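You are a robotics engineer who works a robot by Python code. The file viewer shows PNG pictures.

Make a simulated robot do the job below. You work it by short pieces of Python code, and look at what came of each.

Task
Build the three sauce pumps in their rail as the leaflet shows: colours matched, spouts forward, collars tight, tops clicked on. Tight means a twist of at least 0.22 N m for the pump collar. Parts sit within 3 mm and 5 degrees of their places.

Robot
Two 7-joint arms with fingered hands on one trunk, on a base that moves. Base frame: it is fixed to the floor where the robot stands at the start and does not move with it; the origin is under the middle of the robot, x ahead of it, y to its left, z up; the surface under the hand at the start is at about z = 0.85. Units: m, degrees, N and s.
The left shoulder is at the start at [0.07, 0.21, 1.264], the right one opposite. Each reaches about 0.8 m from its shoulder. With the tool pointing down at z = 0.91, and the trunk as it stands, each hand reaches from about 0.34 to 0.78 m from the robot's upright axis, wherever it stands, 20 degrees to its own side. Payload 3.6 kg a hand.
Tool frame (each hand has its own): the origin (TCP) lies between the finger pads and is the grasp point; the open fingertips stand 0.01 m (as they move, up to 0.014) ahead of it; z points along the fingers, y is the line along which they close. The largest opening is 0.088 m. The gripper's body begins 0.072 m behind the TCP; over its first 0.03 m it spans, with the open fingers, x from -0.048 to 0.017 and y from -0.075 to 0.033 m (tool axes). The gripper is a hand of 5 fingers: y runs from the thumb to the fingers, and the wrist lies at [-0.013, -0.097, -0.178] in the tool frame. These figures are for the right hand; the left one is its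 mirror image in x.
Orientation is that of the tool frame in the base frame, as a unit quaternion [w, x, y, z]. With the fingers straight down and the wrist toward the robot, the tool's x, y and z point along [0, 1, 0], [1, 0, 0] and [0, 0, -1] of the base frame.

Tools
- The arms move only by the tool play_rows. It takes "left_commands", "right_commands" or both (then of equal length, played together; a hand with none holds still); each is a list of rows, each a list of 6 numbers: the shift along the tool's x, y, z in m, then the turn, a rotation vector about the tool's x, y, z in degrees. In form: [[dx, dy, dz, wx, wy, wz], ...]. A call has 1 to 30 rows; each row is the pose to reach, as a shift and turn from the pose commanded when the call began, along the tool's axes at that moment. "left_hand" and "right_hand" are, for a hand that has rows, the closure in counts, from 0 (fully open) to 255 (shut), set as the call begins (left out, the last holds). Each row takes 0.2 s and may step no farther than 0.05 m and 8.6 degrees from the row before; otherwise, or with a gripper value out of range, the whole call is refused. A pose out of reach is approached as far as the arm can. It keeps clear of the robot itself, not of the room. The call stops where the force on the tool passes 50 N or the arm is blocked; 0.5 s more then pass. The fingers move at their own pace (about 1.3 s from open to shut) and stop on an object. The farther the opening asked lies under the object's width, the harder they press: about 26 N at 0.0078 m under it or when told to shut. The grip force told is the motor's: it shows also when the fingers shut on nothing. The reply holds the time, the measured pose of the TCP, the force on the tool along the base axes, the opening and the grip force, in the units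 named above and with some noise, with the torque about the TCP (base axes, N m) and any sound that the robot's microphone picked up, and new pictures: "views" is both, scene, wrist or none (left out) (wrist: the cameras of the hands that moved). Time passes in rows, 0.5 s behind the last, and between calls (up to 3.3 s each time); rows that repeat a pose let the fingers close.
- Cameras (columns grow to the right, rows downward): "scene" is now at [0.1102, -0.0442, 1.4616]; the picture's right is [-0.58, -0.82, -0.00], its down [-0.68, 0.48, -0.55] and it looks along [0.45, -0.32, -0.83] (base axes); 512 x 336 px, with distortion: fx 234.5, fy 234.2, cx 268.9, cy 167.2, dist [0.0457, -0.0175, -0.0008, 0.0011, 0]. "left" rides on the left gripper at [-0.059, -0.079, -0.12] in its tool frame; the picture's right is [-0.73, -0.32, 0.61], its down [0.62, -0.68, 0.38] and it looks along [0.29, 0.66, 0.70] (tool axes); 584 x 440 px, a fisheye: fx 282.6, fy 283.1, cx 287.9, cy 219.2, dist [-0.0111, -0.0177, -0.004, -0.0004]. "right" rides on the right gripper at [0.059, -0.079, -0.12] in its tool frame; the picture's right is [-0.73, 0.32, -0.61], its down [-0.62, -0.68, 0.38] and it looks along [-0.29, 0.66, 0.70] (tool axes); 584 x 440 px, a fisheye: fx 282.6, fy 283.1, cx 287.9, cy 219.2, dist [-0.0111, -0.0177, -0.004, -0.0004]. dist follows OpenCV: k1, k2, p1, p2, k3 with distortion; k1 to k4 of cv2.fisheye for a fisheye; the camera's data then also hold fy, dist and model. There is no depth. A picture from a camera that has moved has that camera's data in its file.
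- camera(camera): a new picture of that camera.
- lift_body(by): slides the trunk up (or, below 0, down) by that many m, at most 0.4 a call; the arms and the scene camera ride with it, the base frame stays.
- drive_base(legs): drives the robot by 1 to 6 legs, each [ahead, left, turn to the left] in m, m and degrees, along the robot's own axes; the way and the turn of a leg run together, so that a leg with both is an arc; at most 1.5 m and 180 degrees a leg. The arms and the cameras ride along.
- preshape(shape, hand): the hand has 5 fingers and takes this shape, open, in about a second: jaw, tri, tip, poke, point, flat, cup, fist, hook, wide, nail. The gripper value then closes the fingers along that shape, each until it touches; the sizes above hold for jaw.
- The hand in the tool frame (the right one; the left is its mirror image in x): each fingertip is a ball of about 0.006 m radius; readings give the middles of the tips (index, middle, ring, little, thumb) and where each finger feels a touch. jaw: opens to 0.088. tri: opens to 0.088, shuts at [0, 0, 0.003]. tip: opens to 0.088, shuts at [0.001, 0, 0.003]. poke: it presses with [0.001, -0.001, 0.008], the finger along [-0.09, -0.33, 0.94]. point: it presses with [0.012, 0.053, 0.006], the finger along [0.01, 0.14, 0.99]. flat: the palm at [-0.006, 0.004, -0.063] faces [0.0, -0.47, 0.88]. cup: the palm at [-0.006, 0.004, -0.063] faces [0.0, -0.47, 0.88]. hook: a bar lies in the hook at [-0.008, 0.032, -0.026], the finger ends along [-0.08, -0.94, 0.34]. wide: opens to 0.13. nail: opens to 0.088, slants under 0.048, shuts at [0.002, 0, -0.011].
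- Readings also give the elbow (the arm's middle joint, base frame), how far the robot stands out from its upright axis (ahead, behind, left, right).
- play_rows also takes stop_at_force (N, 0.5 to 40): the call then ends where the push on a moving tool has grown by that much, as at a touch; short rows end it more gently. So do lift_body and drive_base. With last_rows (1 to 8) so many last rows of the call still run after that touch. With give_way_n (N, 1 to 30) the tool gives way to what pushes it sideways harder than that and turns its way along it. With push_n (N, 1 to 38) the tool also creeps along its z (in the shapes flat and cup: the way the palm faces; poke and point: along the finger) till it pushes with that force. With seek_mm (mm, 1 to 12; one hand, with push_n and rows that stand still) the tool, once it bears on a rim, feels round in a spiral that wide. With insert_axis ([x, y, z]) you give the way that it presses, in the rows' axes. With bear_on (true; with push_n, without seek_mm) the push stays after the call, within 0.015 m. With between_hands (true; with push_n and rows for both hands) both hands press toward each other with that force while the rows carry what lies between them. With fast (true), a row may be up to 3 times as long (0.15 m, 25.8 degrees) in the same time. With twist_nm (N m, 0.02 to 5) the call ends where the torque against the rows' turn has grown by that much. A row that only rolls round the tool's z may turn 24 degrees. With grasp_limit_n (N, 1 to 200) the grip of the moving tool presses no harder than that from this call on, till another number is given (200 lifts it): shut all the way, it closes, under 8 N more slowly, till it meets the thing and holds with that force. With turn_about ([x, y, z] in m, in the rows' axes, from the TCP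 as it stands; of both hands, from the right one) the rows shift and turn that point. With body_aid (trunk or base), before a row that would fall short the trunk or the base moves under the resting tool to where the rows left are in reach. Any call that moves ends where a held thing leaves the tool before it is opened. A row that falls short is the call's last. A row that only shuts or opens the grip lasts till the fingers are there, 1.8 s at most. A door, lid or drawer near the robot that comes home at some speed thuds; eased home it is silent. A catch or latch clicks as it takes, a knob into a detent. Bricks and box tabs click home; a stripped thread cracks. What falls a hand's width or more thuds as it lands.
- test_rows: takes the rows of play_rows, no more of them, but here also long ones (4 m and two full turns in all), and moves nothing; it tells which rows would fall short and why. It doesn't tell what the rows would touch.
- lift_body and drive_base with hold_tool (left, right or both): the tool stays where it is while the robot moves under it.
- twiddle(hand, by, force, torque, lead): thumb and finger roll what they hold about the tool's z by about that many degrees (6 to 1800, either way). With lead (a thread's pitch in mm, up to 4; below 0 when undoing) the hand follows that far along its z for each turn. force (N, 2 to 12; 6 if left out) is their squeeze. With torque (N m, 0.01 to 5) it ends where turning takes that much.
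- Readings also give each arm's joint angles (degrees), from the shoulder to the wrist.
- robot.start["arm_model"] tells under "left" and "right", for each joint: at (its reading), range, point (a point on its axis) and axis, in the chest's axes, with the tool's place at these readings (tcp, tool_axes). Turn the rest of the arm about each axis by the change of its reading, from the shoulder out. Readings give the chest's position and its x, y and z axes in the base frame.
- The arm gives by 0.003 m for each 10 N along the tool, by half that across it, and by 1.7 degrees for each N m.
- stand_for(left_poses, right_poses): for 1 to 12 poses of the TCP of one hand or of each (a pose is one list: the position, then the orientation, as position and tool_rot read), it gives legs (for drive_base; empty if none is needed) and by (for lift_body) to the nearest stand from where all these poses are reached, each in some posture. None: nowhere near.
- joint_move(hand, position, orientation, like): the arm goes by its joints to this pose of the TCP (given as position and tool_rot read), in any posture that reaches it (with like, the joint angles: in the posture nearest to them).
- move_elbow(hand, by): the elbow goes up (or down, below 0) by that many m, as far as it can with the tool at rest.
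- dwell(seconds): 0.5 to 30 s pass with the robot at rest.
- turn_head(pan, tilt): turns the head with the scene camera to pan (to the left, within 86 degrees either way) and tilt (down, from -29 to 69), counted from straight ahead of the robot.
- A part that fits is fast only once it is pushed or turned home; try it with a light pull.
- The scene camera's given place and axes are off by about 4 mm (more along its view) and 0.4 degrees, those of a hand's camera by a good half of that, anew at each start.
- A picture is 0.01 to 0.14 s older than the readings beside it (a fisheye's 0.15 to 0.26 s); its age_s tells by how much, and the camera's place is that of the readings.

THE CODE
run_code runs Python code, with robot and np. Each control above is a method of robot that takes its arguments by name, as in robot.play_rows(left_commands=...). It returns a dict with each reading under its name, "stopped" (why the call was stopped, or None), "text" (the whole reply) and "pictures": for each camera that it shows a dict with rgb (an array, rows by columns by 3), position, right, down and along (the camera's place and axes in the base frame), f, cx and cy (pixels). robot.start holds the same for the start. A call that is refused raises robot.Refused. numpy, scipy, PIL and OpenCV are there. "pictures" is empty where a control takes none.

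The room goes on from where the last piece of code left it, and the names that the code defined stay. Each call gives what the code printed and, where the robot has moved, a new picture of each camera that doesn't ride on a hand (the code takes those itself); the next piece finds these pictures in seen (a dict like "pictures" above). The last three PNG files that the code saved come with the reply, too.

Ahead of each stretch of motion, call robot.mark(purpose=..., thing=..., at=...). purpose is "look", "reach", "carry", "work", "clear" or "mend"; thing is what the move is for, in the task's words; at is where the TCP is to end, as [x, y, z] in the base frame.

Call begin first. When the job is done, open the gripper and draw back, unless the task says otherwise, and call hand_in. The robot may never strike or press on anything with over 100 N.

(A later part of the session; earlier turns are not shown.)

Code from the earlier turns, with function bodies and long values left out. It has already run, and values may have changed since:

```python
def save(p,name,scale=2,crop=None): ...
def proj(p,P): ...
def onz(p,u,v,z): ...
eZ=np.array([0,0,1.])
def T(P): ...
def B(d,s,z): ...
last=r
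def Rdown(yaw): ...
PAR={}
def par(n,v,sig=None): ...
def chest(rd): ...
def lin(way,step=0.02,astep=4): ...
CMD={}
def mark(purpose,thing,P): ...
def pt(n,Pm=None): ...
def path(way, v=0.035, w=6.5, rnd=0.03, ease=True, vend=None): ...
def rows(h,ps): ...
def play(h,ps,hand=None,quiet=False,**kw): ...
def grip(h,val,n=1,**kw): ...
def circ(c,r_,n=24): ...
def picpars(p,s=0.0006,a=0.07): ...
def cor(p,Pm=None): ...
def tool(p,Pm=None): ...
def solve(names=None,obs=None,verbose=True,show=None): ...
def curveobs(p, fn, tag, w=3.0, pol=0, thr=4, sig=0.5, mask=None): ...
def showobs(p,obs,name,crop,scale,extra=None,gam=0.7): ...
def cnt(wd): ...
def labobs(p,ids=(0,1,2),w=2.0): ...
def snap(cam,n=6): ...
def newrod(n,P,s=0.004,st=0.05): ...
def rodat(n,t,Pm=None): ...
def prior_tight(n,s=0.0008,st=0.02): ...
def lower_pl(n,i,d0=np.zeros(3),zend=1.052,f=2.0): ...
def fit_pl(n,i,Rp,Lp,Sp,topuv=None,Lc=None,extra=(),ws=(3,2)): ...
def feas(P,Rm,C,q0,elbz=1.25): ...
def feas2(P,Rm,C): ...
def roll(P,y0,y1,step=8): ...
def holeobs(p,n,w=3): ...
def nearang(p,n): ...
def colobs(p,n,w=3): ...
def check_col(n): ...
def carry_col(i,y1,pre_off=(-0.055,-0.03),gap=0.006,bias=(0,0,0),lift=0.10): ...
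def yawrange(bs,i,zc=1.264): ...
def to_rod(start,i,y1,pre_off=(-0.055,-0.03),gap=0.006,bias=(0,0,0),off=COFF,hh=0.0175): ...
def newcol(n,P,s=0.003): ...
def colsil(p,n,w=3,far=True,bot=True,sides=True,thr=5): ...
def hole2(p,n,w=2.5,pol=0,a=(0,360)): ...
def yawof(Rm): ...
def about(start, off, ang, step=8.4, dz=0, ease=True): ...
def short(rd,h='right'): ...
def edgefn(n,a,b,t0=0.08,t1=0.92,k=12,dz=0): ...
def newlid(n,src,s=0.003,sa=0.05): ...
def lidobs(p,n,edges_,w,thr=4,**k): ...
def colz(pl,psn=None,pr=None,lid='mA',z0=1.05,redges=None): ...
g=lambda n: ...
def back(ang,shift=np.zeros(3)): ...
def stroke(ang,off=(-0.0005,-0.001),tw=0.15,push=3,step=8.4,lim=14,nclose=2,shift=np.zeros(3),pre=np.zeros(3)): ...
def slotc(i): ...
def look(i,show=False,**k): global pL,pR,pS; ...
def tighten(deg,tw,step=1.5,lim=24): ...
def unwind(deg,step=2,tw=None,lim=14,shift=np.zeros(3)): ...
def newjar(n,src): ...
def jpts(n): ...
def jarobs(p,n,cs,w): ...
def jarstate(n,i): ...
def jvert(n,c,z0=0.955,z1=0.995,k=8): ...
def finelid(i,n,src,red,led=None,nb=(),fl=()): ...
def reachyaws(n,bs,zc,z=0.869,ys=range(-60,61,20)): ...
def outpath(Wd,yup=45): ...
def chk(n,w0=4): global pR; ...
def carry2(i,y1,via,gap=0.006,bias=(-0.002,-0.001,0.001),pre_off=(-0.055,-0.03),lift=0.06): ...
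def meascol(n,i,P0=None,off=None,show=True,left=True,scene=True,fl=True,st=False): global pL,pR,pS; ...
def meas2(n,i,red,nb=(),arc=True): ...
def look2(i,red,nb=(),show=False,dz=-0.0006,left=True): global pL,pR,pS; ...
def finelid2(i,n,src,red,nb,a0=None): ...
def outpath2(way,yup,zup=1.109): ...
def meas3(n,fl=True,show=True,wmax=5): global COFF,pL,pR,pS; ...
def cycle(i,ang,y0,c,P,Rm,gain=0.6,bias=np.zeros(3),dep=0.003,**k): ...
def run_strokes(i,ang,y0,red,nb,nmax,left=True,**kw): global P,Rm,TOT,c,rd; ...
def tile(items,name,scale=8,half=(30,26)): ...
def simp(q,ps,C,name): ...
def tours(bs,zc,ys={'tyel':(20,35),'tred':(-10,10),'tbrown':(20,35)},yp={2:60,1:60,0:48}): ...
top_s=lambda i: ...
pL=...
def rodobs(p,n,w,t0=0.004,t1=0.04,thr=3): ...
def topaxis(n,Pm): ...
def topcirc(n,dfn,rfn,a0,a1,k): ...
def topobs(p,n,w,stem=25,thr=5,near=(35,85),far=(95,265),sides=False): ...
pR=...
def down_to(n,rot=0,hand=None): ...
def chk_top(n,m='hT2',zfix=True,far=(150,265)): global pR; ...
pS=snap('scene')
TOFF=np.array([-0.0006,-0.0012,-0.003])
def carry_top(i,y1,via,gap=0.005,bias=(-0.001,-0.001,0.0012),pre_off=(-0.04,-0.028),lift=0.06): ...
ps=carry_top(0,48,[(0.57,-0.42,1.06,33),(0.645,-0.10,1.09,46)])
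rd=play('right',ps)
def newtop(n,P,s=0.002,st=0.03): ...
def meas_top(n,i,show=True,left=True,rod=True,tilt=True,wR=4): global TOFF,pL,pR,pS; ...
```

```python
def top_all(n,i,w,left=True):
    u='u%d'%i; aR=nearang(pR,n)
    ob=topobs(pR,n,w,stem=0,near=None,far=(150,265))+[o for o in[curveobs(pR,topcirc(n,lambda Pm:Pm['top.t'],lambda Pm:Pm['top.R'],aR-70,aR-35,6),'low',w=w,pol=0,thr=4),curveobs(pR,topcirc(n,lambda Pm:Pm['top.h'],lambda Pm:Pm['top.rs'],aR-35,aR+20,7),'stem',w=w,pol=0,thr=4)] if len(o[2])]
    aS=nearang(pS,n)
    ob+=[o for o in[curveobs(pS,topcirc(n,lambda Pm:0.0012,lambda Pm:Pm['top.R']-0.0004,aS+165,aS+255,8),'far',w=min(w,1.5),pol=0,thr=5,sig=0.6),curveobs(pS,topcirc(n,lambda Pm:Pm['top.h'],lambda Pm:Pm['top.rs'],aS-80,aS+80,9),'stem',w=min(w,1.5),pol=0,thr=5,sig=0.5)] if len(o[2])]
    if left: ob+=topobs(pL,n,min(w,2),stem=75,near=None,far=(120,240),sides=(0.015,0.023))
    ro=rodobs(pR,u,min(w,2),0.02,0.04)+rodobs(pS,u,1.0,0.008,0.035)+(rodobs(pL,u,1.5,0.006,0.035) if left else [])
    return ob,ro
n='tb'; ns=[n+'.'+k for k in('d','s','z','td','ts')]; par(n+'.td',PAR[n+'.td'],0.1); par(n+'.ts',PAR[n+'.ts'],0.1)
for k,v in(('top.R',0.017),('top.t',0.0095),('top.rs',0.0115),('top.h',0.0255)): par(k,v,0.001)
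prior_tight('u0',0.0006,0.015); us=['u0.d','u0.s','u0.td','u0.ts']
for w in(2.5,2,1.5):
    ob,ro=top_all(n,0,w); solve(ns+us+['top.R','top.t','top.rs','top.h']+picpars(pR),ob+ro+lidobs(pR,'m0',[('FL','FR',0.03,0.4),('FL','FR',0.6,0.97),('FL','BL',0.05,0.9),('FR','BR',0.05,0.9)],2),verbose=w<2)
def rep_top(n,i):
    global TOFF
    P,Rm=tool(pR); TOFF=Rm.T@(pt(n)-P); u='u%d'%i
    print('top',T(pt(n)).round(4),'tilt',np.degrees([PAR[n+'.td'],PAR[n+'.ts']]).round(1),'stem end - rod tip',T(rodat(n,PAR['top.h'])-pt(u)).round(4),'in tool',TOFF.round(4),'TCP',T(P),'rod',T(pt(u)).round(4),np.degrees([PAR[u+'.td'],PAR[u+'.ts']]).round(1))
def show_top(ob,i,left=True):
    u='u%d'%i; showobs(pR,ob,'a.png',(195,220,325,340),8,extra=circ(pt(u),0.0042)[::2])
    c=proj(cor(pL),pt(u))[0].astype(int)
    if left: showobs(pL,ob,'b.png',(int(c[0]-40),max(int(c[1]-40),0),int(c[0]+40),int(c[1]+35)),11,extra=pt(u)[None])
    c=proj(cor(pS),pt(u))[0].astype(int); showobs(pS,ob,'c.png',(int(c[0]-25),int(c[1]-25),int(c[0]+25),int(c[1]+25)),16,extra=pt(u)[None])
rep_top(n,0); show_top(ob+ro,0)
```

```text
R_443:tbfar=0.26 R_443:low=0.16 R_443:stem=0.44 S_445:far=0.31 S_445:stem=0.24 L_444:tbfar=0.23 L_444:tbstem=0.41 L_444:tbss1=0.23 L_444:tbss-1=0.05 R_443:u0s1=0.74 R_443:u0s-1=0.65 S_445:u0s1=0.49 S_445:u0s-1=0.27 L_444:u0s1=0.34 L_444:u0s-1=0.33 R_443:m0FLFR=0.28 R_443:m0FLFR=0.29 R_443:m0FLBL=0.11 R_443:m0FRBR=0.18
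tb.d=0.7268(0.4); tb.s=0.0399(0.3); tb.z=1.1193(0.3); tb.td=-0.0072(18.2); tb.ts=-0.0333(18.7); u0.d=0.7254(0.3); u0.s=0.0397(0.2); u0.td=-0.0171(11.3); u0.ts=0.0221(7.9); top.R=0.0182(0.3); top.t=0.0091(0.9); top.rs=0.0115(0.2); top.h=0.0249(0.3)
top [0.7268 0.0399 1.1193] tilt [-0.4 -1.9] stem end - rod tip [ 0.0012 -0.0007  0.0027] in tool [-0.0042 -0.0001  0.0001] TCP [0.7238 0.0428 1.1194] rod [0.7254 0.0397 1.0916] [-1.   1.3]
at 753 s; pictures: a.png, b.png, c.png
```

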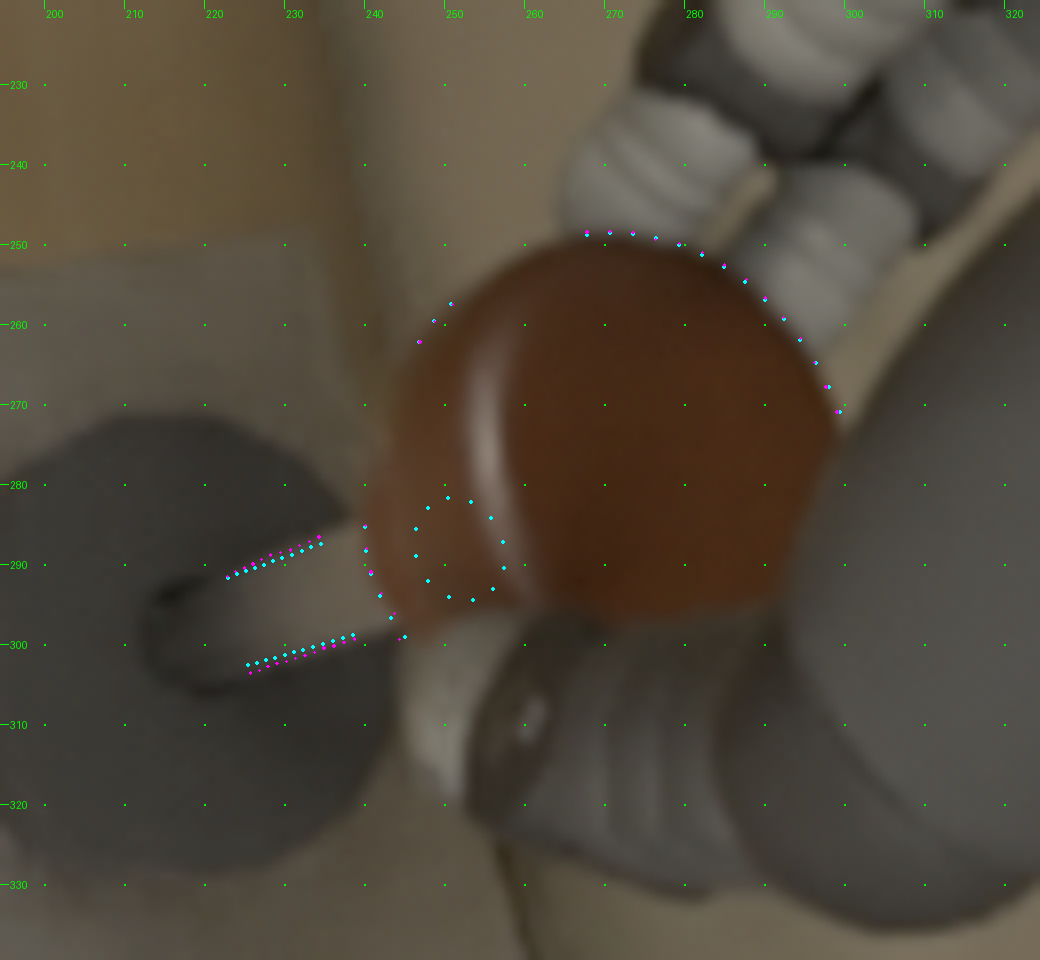

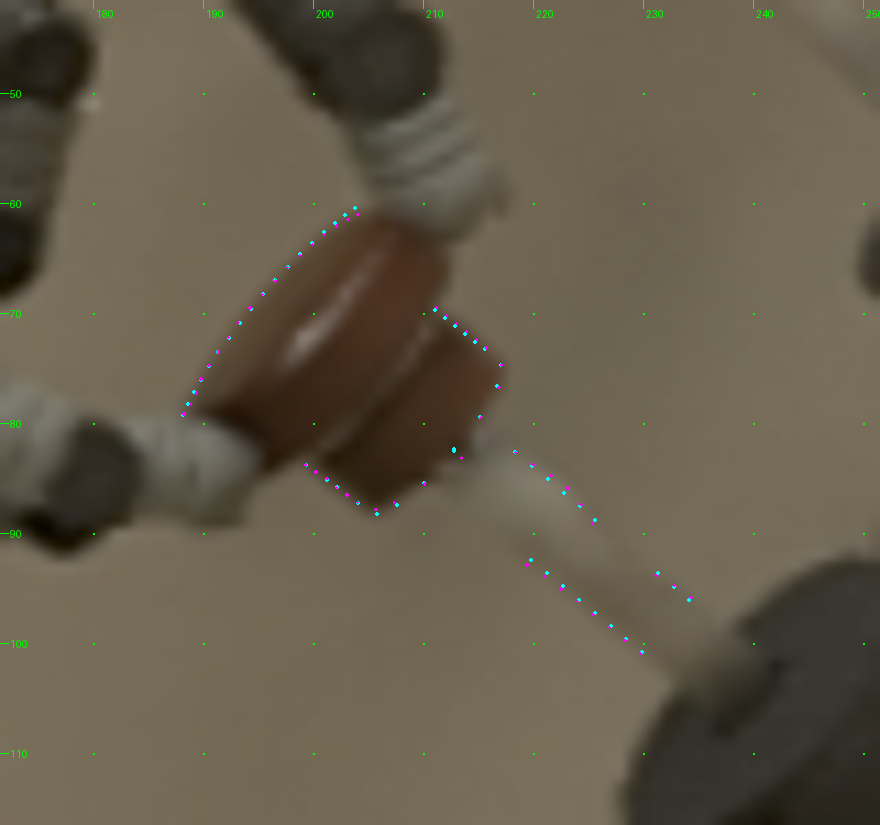

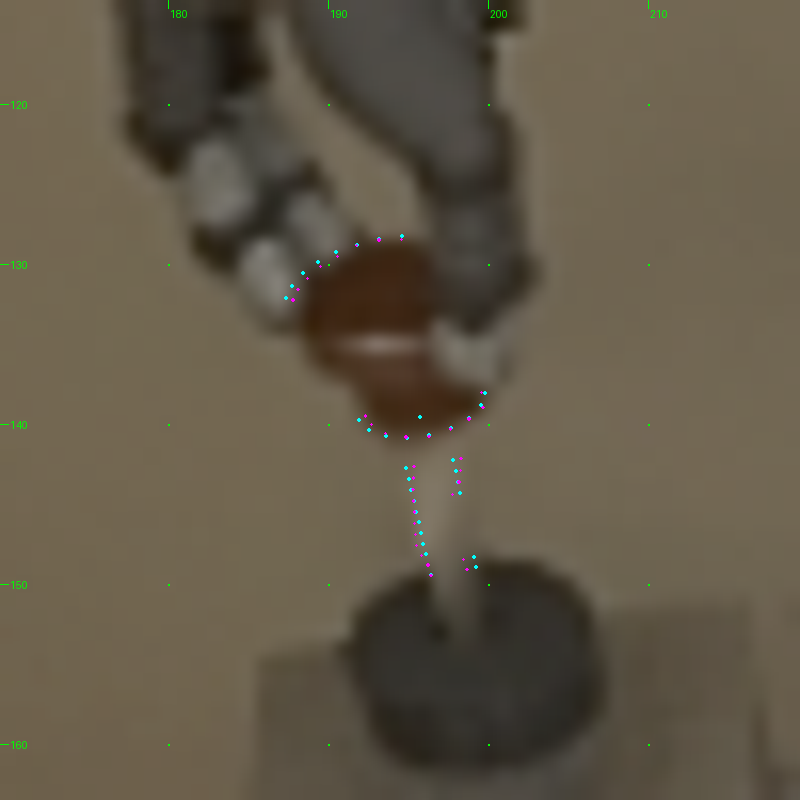

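```python
par('top.R',0.0171,0.0003); par('top.rs',0.0112,0.0003); par('top.h',0.0248,0.0003); par('top.t',0.009,0.0003); PAR['pl.r']=0.0045
P,Rm=CMD['right']; e=B(-0.0004,0.0,0)
ps=[(P+e-z*eZ,Rm) for z in(0.0015,0.003,0.0045,0.006,0.008,0.010,0.010,0.010)]
rd=play('right',ps,stop_at_force=3,quiet=True); short(rd); print(rd.get('right_mean force'),rd.get('right_touch'))
def meas_top2(n,i,left=True,wmax=3,fitrod=True):
    global pR,pL,pS
    pR=snap('right'); pL=snap('left'); pS=snap('scene'); u='u%d'%i
    for w in(2.5,1.5):
        lo=lidobs(pR,'m%d'%i,[('FL','FR',0.03,0.4),('FL','FR',0.6,0.97),('FL','BL',0.05,0.9),('FR','BR',0.05,0.9)],w+1)
        ob0=[o for o in labobs(pS,w=1.5)+labobs(pL,w=1.5)+lo if len(o[2])]; solve(picpars(pR)+picpars(pS)+picpars(pL),ob0,verbose=False)
    P,Rm=tool(pR); ns=newrod(n,P+Rm@TOFF,0.002,0.04); prior_tight(u,0.0006,0.015); us=[u+'.d',u+'.s',u+'.td',u+'.ts'] if fitrod else []
    for w in(wmax,2,1.5):
        ob,ro=top_all(n,i,w,left); solve(ns+us+picpars(pR),ob+ro+lo,verbose=False)
    rep_top(n,i); show_top(ob+ro,i,left)
TOFF=np.array([-0.003,-0.0004,-0.0003]); meas_top2('tb',0)
```

```text
t=754.5 stop=None pos=[0.7245 0.0413 1.1088] yaw=48.0 z=[ 0.002  0.002 -1.   ] F=[ 1.  -0.1  0.1] M=[0.01 0.03 0.02] w=0.0271 ff=7.1 q=[87.3, 13.8, -80.5, 40.5, 84.1, -56.6, -4.5] (0.029, 'wrist') []
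[-0.3, -0.33, -0.15] [[0.0048, 0.0155, 0.0044], [-0.0073, 0.0163, 0.0041], None, None, [-0.0008, -0.0174, 0.0034]]
top [0.7261 0.0386 1.1091] tilt [-0.5  0.4] stem end - rod tip [ 0.0001  0.0001 -0.0074] in tool [-0.0029 -0.0004 -0.0009] TCP [0.7243 0.0409 1.1081] rod [0.7258 0.0387 1.0916] [-0.5  0.9]
at 755 s; pictures: scene, a.png, b.png, c.png
```

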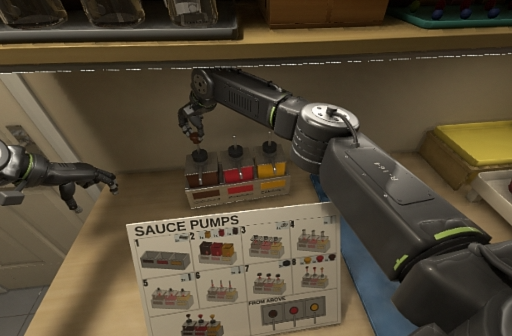

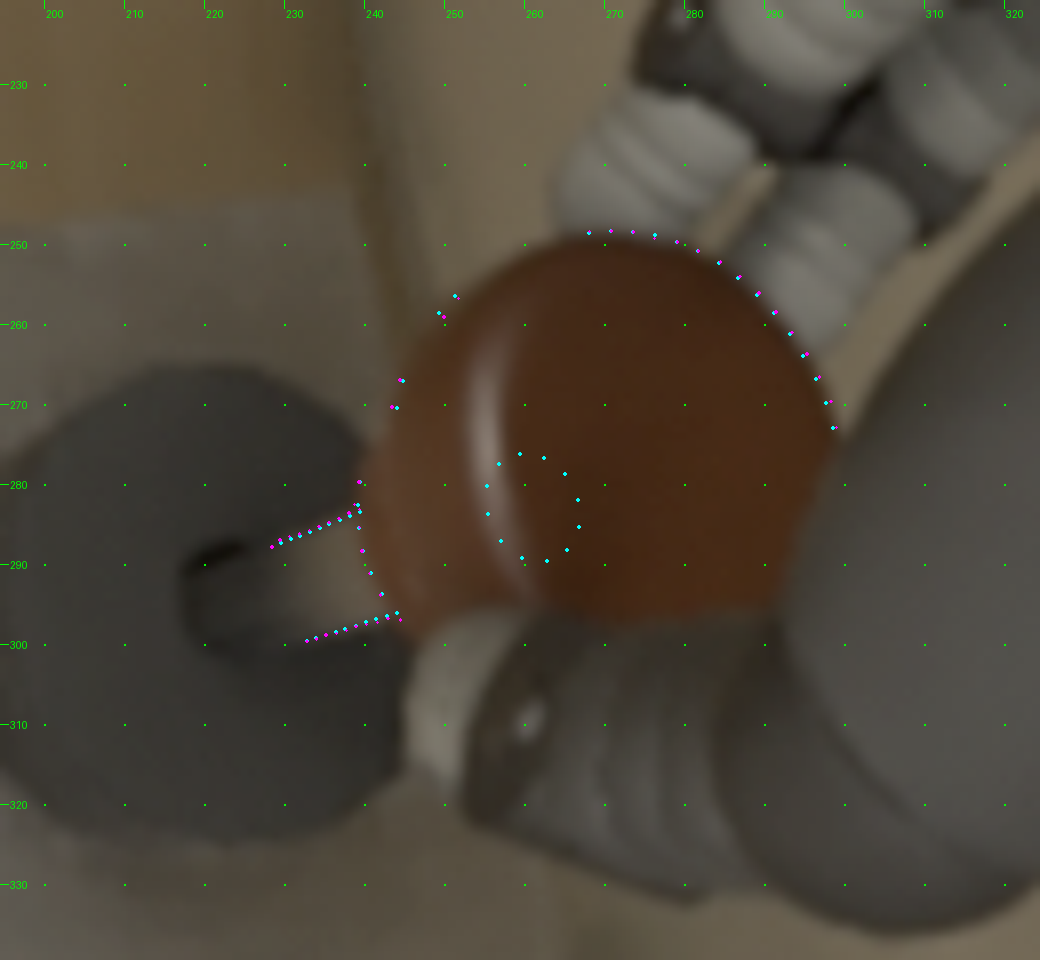

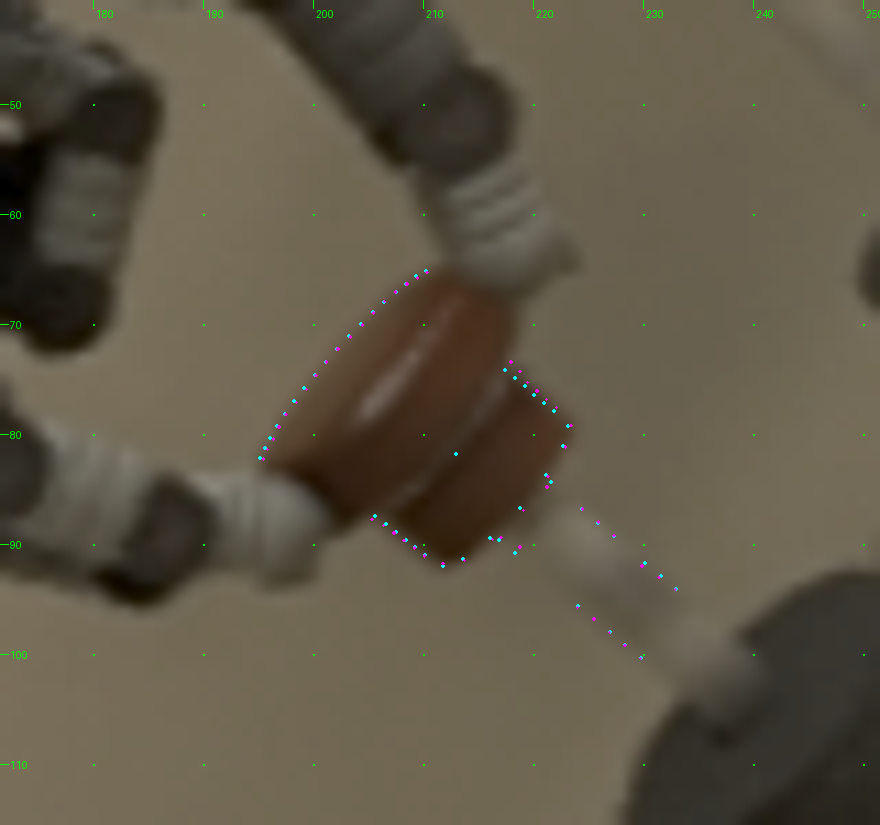

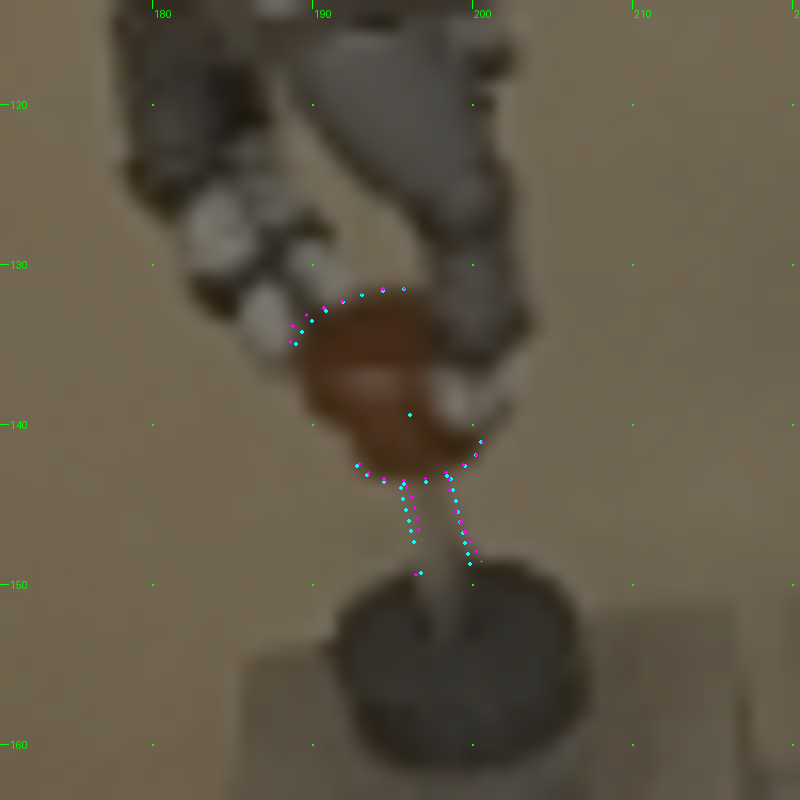

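```python
def extra_(rd): return [l for l in rd['text'].split('\n') if not l.startswith(('left','right_','right joints','trunk','robot x','stands','chest','head','t:'))]
mark('work','press the brown top onto its rod',CMD['right'][0]-0.03*eZ)
P,Rm=CMD['right']; e=B(-0.0008,0.0008,0)
ps=[(P+e*min(1,k/3)-0.0025*k*eZ,Rm) for k in range(1,9)]
rd=play('right',ps+ps[-1:]*2,255,stop_at_force=12,grasp_limit_n=16,quiet=True); short(rd); print(rd.get('right_mean force'),rd.get('right_touch'),extra_(rd))
meas_top2('tb',0,fitrod=False)
```

```text
t=756.3 stop=stopped in row 6 (right hand): the force on the tool changed by as much as was asked; the  pos=[0.7249 0.0423 1.1068] yaw=48.0 z=[ 0.002  0.002 -1.   ] F=[-0.7  0.2  3.8] M=[0.02 0.01 0.02] w=0.0252 ff=16.0 q=[86.9, 13.4, -80.0, 40.0, 83.7, -56.4, -4.7] (0.031, 'wrist') ['heard: snap']
None [[0.0062, 0.0131, 0.0041], [-0.0067, 0.0168, 0.003], None, None, [0.0002, -0.0172, 0.0027]] ['heard: snap', "stopped in row 6 (right hand): the force on the tool changed by as much as was asked; the commanded pose now lies on the row's line, as far along as the tool got"]
top [0.7253 0.0396 1.1066] tilt [1.  1.2] stem end - rod tip [-0.0001  0.0014 -0.0098] in tool [-0.0031 -0.     -0.0006] TCP [0.723  0.0417 1.1061] rod [0.7258 0.0387 1.0916] [-0.5  0.9]
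at 756 s; pictures: scene, a.png, b.png, c.png
```

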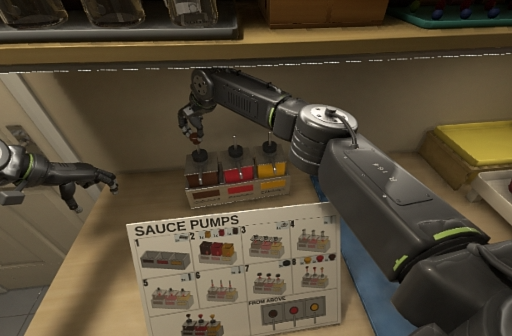

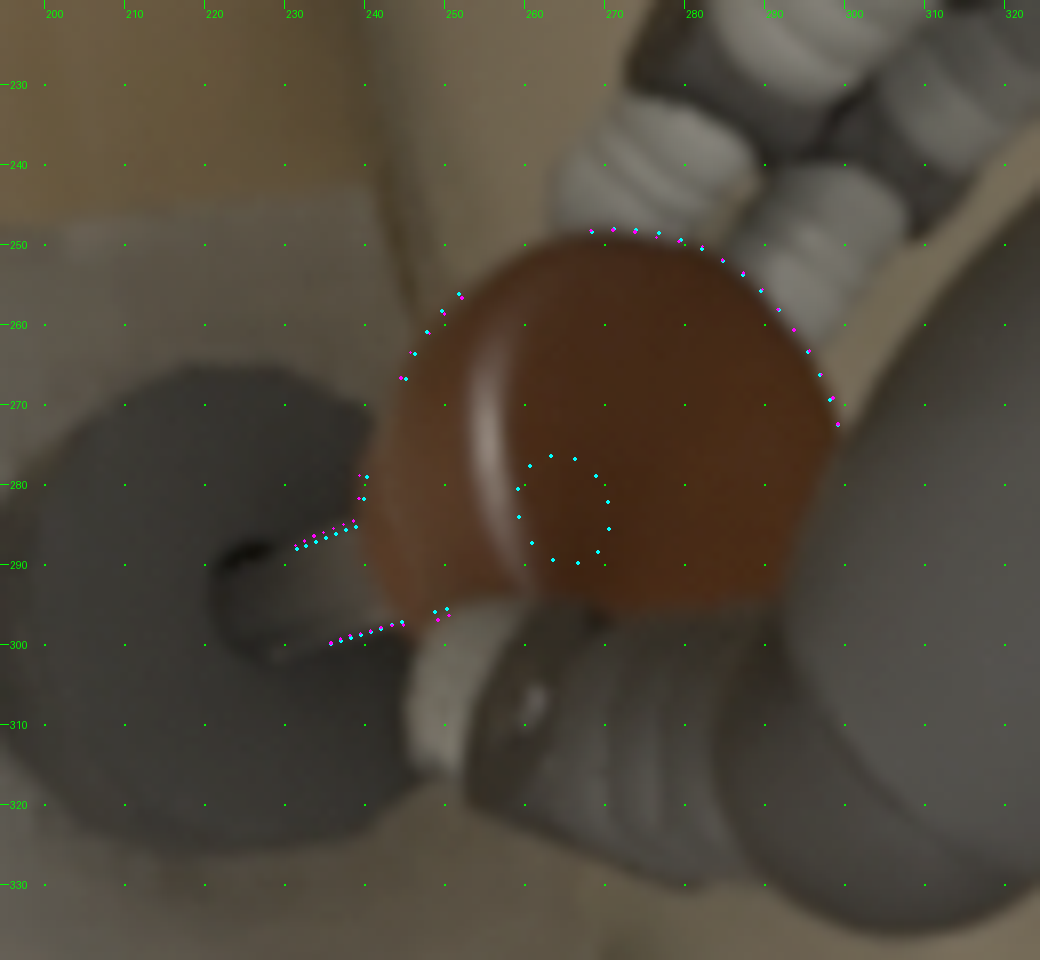

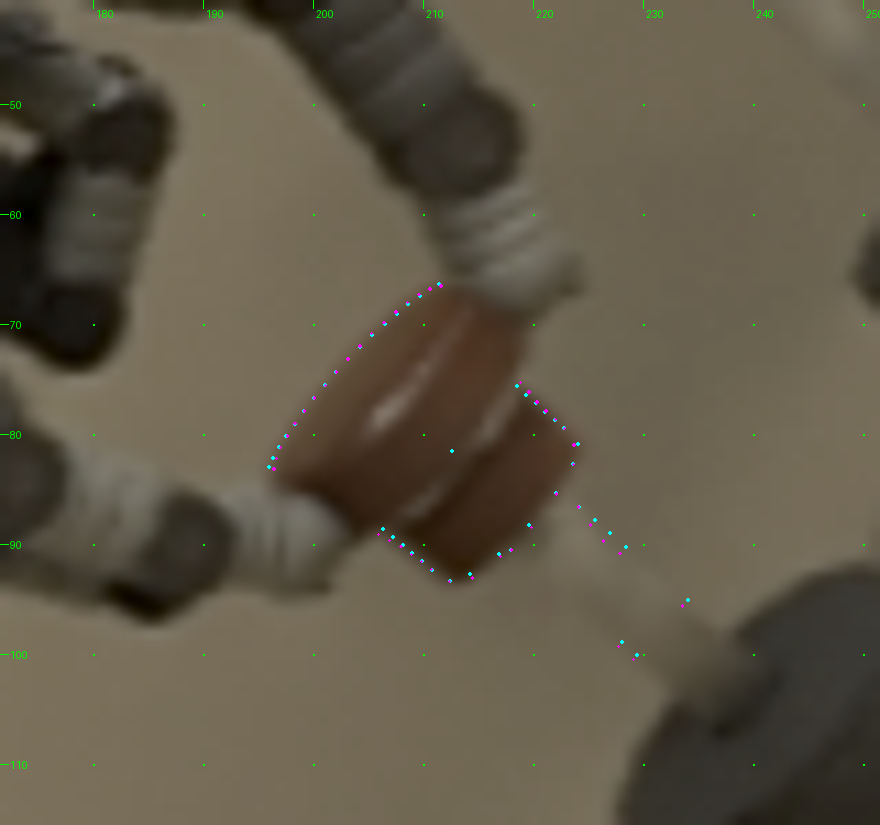

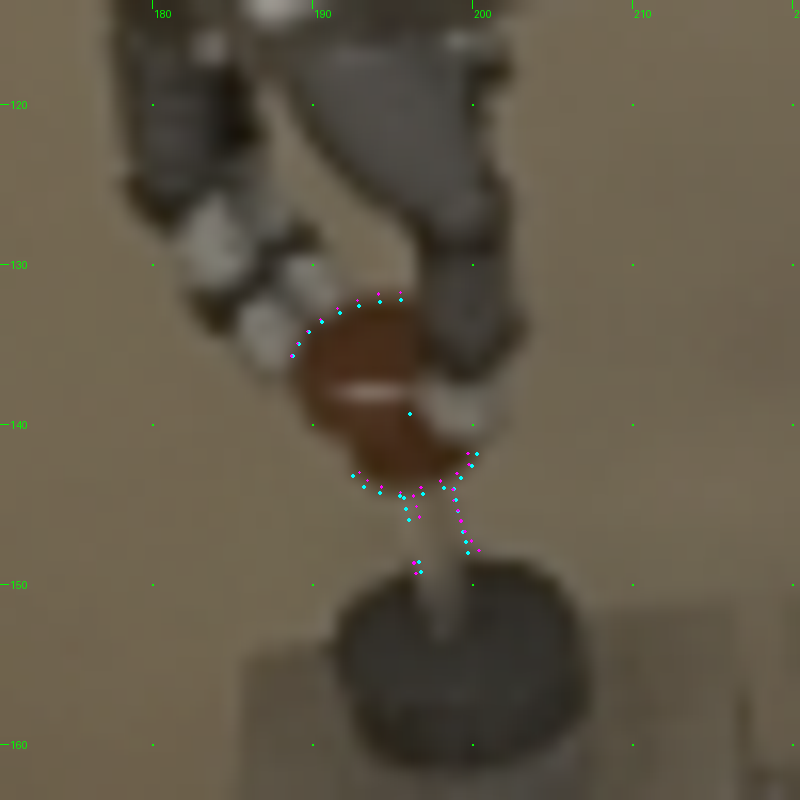

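```python
mark('work','try the brown top with a light pull',CMD['right'][0]+0.005*eZ)
P,Rm=CMD['right']; P0pull=(P.copy(),Rm)
ps=[(P+z*eZ,Rm) for z in(0.001,0.002,0.003,0.004,0.004,0.004)]
rd=play('right',ps,stop_at_force=6,quiet=True); short(rd); print(rd.get('right_mean force'),rd.get('right_touch'),extra_(rd))
meas_top2('tb',0,fitrod=False); ob=colz(pL,pS,None,lid='m0',z0=1.042)
```

```text
t=757.7 stop=None pos=[0.7237 0.0421 1.1094] yaw=48.2 z=[ 0.004 -0.003 -1.   ] F=[-0.3  0.4  0.3] M=[-0.01 -0.   -0.01] w=0.0262 ff=11.5 q=[87.1, 13.7, -80.0, 40.8, 83.4, -56.7, -4.2] (0.029, 'wrist') []
[-0.18, -0.07, -0.63] [[0.0066, 0.0138, 0.0038], [-0.007, 0.0159, 0.0039], None, None, [0.0001, -0.0164, 0.0033]] []
top [0.7252 0.0401 1.1088] tilt [0.3 0.1] stem end - rod tip [-0.0005  0.0015 -0.0076] in tool [-0.0028 -0.0002 -0.0004] TCP [0.7232 0.0422 1.1084] rod [0.7258 0.0387 1.0916] [-0.5  0.9]
L_453 lid 0.7239 0.0415 -1.6 collar z 1.0419
at 758 s; pictures: scene, a.png, b.png, c.png
```

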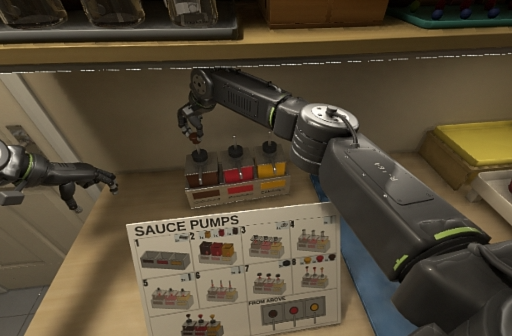

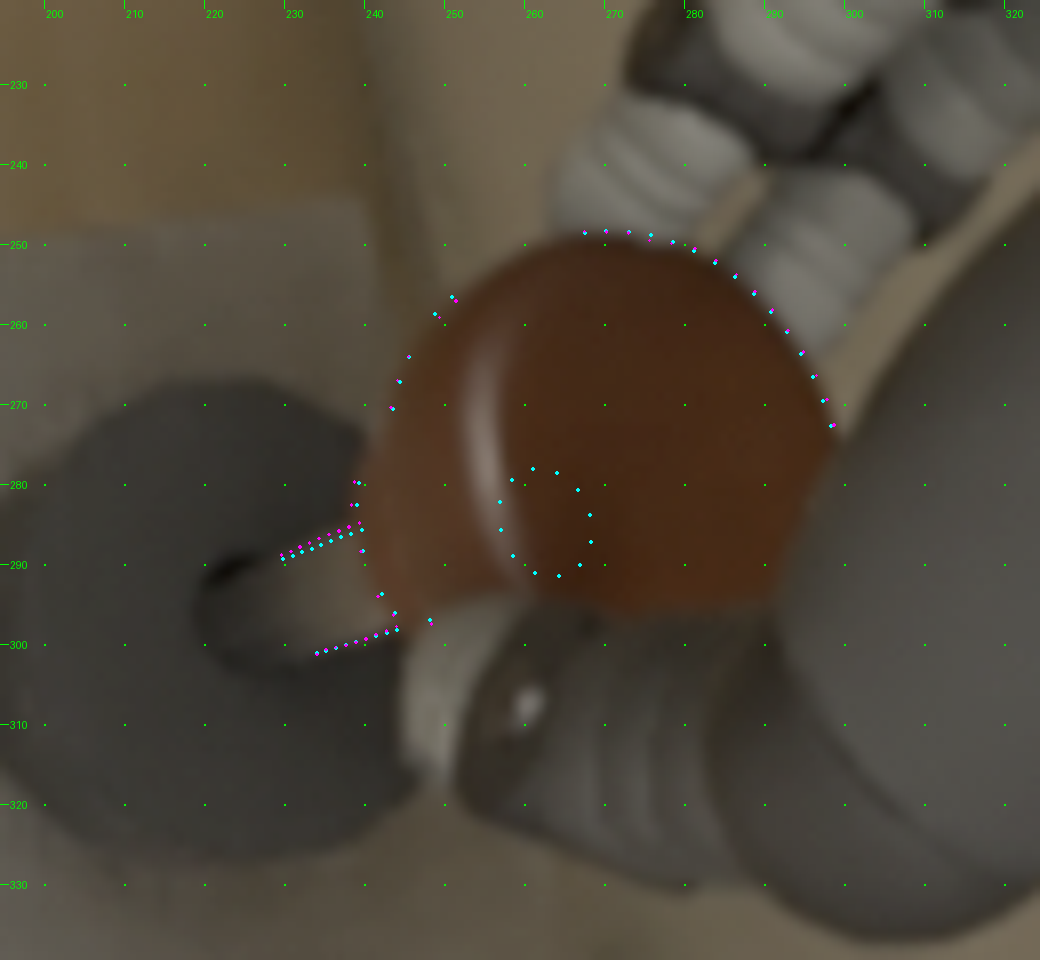

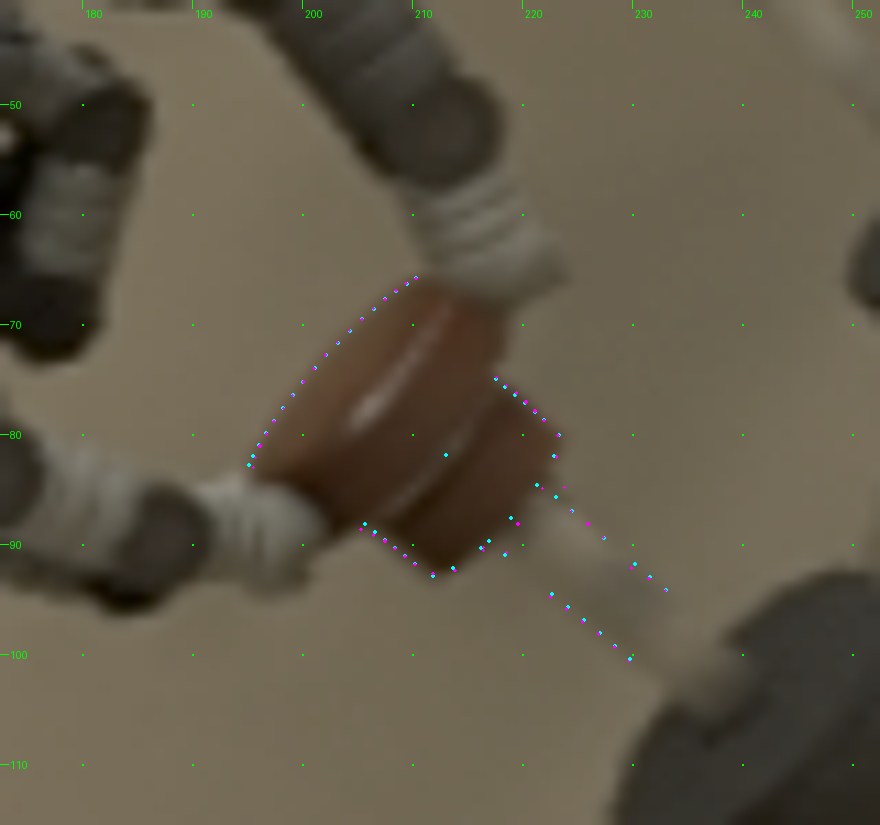

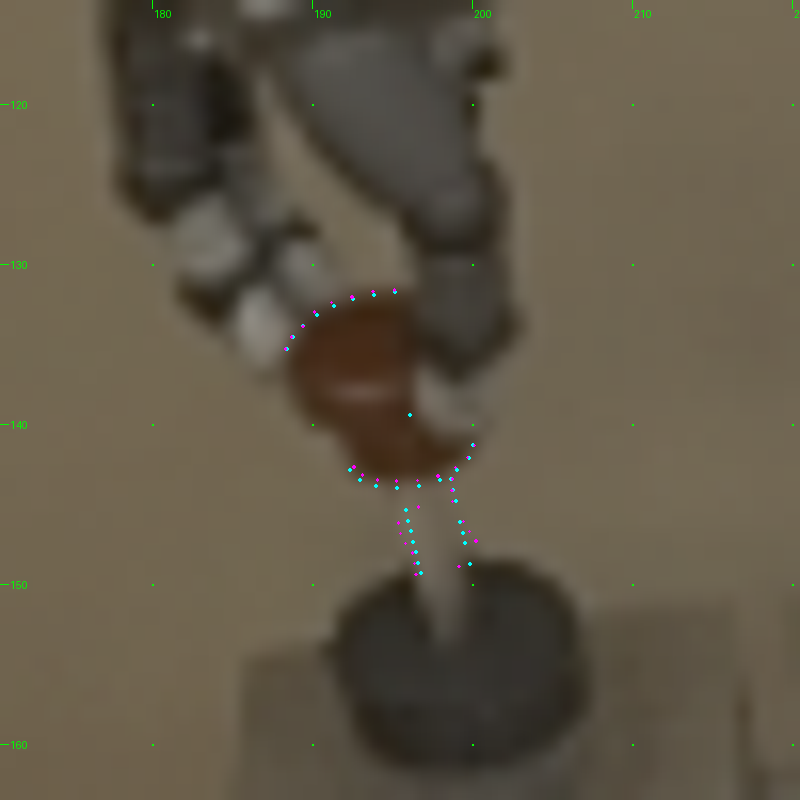

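```python
P,Rm=CMD['right']; e=B(-0.0005,0.0002,-0.003)
rd=play('right',[(P+0.5*e,Rm),(P+e,Rm)],quiet=True); short(rd)
def exit_top(way,rise=0.016):
    P,Rm=CMD['right']; up=P.copy(); up[2]=1.121
    return [(P,Rm)]+path([(P,Rm),(up,Rm)],v=0.008,vend=0.008)+path([(up,Rm),(up+B(-0.035,-0.02,0),Rm)]+way,v=0.035,vend=0.006)
y=-10; Rg=Rdown(y); G=B(0.616,-0.609,0.8795+0.032)
ps1=exit_top([(B(0.645,-0.10,1.095),Rdown(44)),(B(0.60,-0.42,1.05),Rdown(15)),(G+0.05*eZ,Rg),(G,Rg)])
simp(np.array(last['right_joint angles']),ps1+[(G-0.034*eZ,Rg)],chest(last),'out'); print(robot.test_rows(right_commands=rows('right',ps1[1::2]+[(G-0.034*eZ,Rg)]))['text'][:100])
mark('reach','red pump top',G-0.034*eZ)
rd=play('right',ps1,cnt(0.046),quiet=True); short(rd); print(extra_(rd))
pR=snap('right'); pS=snap('scene'); pL=snap('left'); save(pR,'a.png',6,(180,220,330,350)); save(pL,'b.png',5,(170,0,370,180))
```

```text
t=758.8 stop=None pos=[0.7214 0.0431 1.1067] yaw=48.2 z=[ 0.004 -0.003 -1.   ] F=[ 0.4 -0.3  1.1] M=[ 0.03 -0.04  0.03] w=0.0267 ff=11.1 q=[86.9, 13.7, -80.0, 41.0, 83.2, -56.5, -4.0] (0.03, 'wrist') []
out 29 err 0.0 end [ 55.  78. -99.  55. 118. -14.  -7.] margin [ 82.  36.  47.  37.  46.  23. 149.] min|q6| 14.0 maxstep 13.0 {'shelf': (0.018, 'wrist'), 'leaf': (0.075, 'cam'), 'wall': (0.083, 'fing')}
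every row is in reach
right fingertips at the last pose, as now bent (base frame): [[0.345, -0.805, 
t=766.4 stop=None pos=[ 0.614  -0.61    0.9102] yaw=-10.0 z=[-0.001 -0.004 -1.   ] F=[-0.8 -0.9 -0.4] M=[ 0.   -0.03  0.02] w=0.0454 ff=0.0 q=[60.6, 83.4, -98.7, 62.8, 101.0, -17.9, 6.8] (0.182, 'fore') []
[]
at 766 s; pictures: scene, a.png, b.png
```

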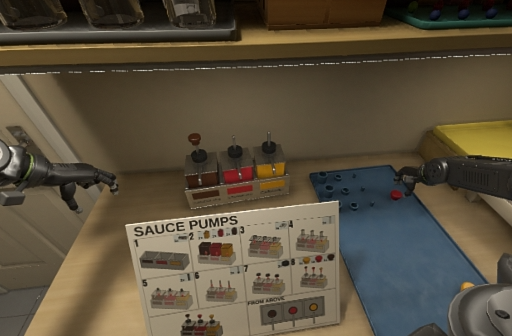

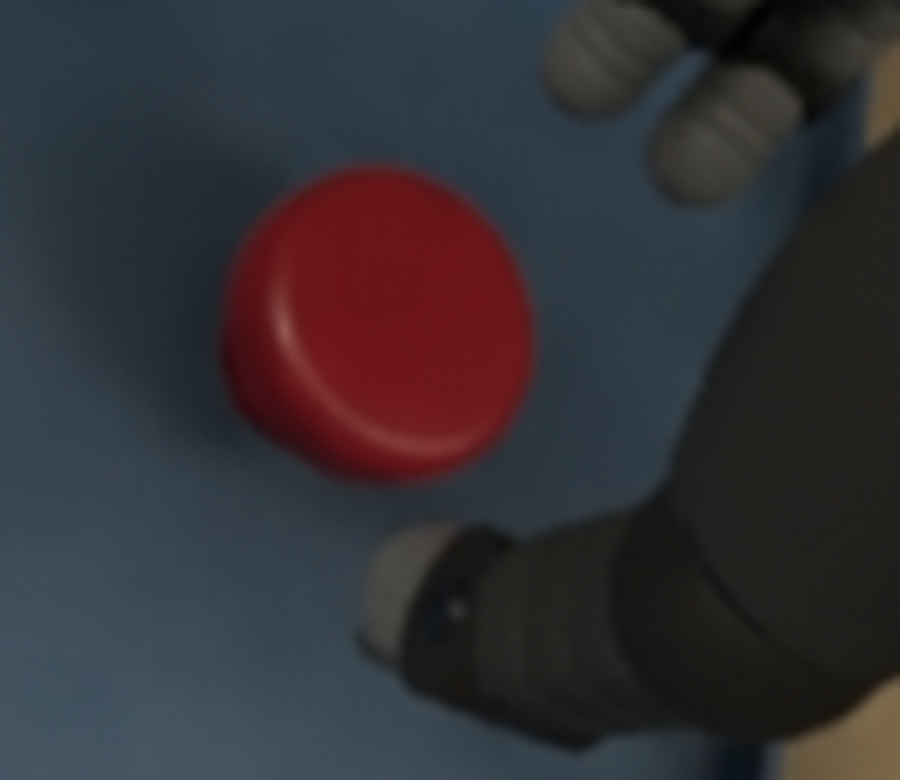

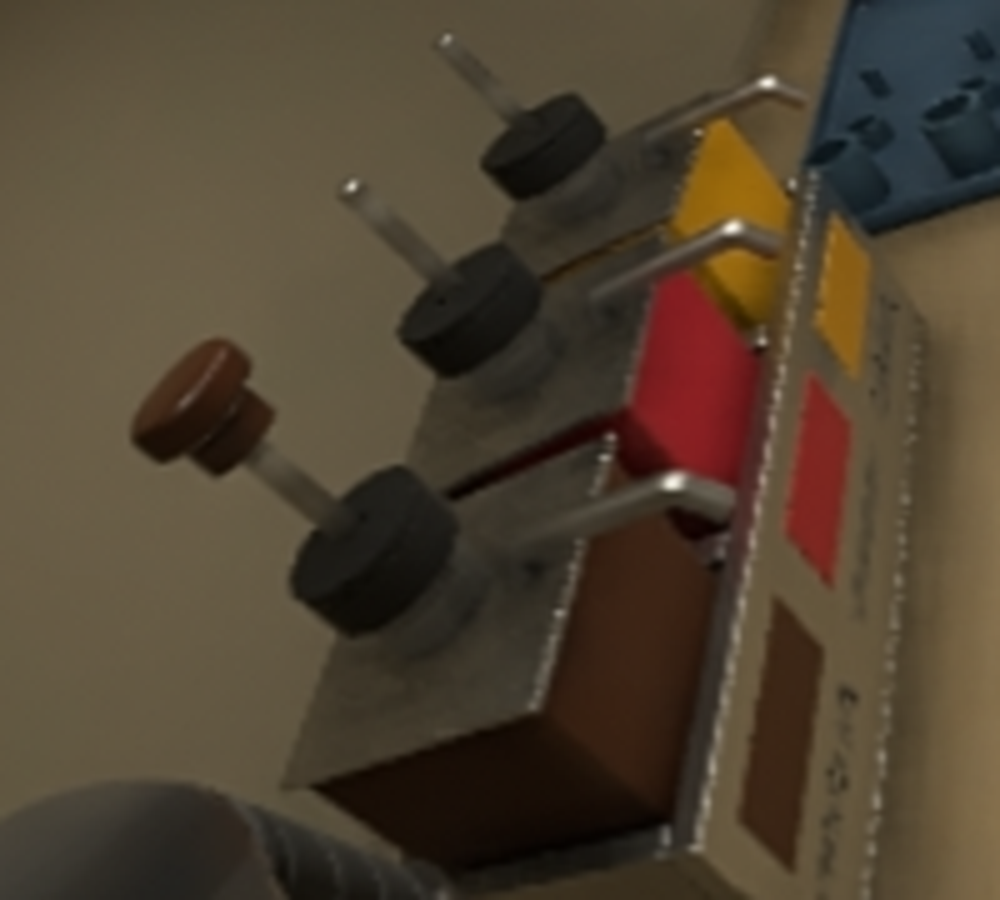

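```python
def find_top(n,uv):
    ns=newcol(n,onz(cor(pR),*uv,0.8797),0.003); par(n+'.z',0.8797,0.0004)
    for w in(3,2,1.5):
        ob=topobs(pR,n,w,stem=0,near=(30,88),far=(95,265)); solve(ns,ob,verbose=w<2)
    P,Rm=tool(pR); print('in tool',(Rm.T@(pt(n)-P)).round(4),T(P)); showobs(pR,ob,'b.png',(190,225,300,335),8)
find_top('tred',(246.5,271.5))
TNEU=np.array([0.0006,-0.001,-0.0027])
rd=down_to('tred'); off=chk_top('tred')
if not rd['stopped'] and abs(off[0]-0.0003)<0.0017 and abs(off[1]+0.001)<0.0025:
    rd=grip('right',255,1,grasp_limit_n=10,quiet=True); short(rd); print(rd['right_fingertips'],rd.get('right_touch')); off=chk_top('hT2','hT3')
```

```text
R_455:tredfar=0.53 R_455:tredlow=0.63 R_455:tredlow=0.61
tred.d=0.6213(0.2); tred.s=-0.6077(0.2); tred.z=0.8807(0.3)
in tool [0.0037 0.0076 0.0297] [ 0.6132 -0.6099  0.9105]
move [ 0.0091  0.0014 -0.0324]
t=768.4 stop=None pos=[ 0.6238 -0.6086  0.8787] yaw=-9.8 z=[-0.001 -0.002 -1.   ] F=[ 0.3  0.5 -0.8] M=[0.   0.04 0.03] w=0.0454 ff=0.0 q=[53.8, 76.8, -95.5, 53.8, 113.5, -15.7, -4.5] (0.184, 'fing') []
top in tool [-0.0002 -0.0042 -0.002 ] TCP [ 0.6227 -0.608   0.8786]
at 768 s; pictures: scene, b.png, a.png
```

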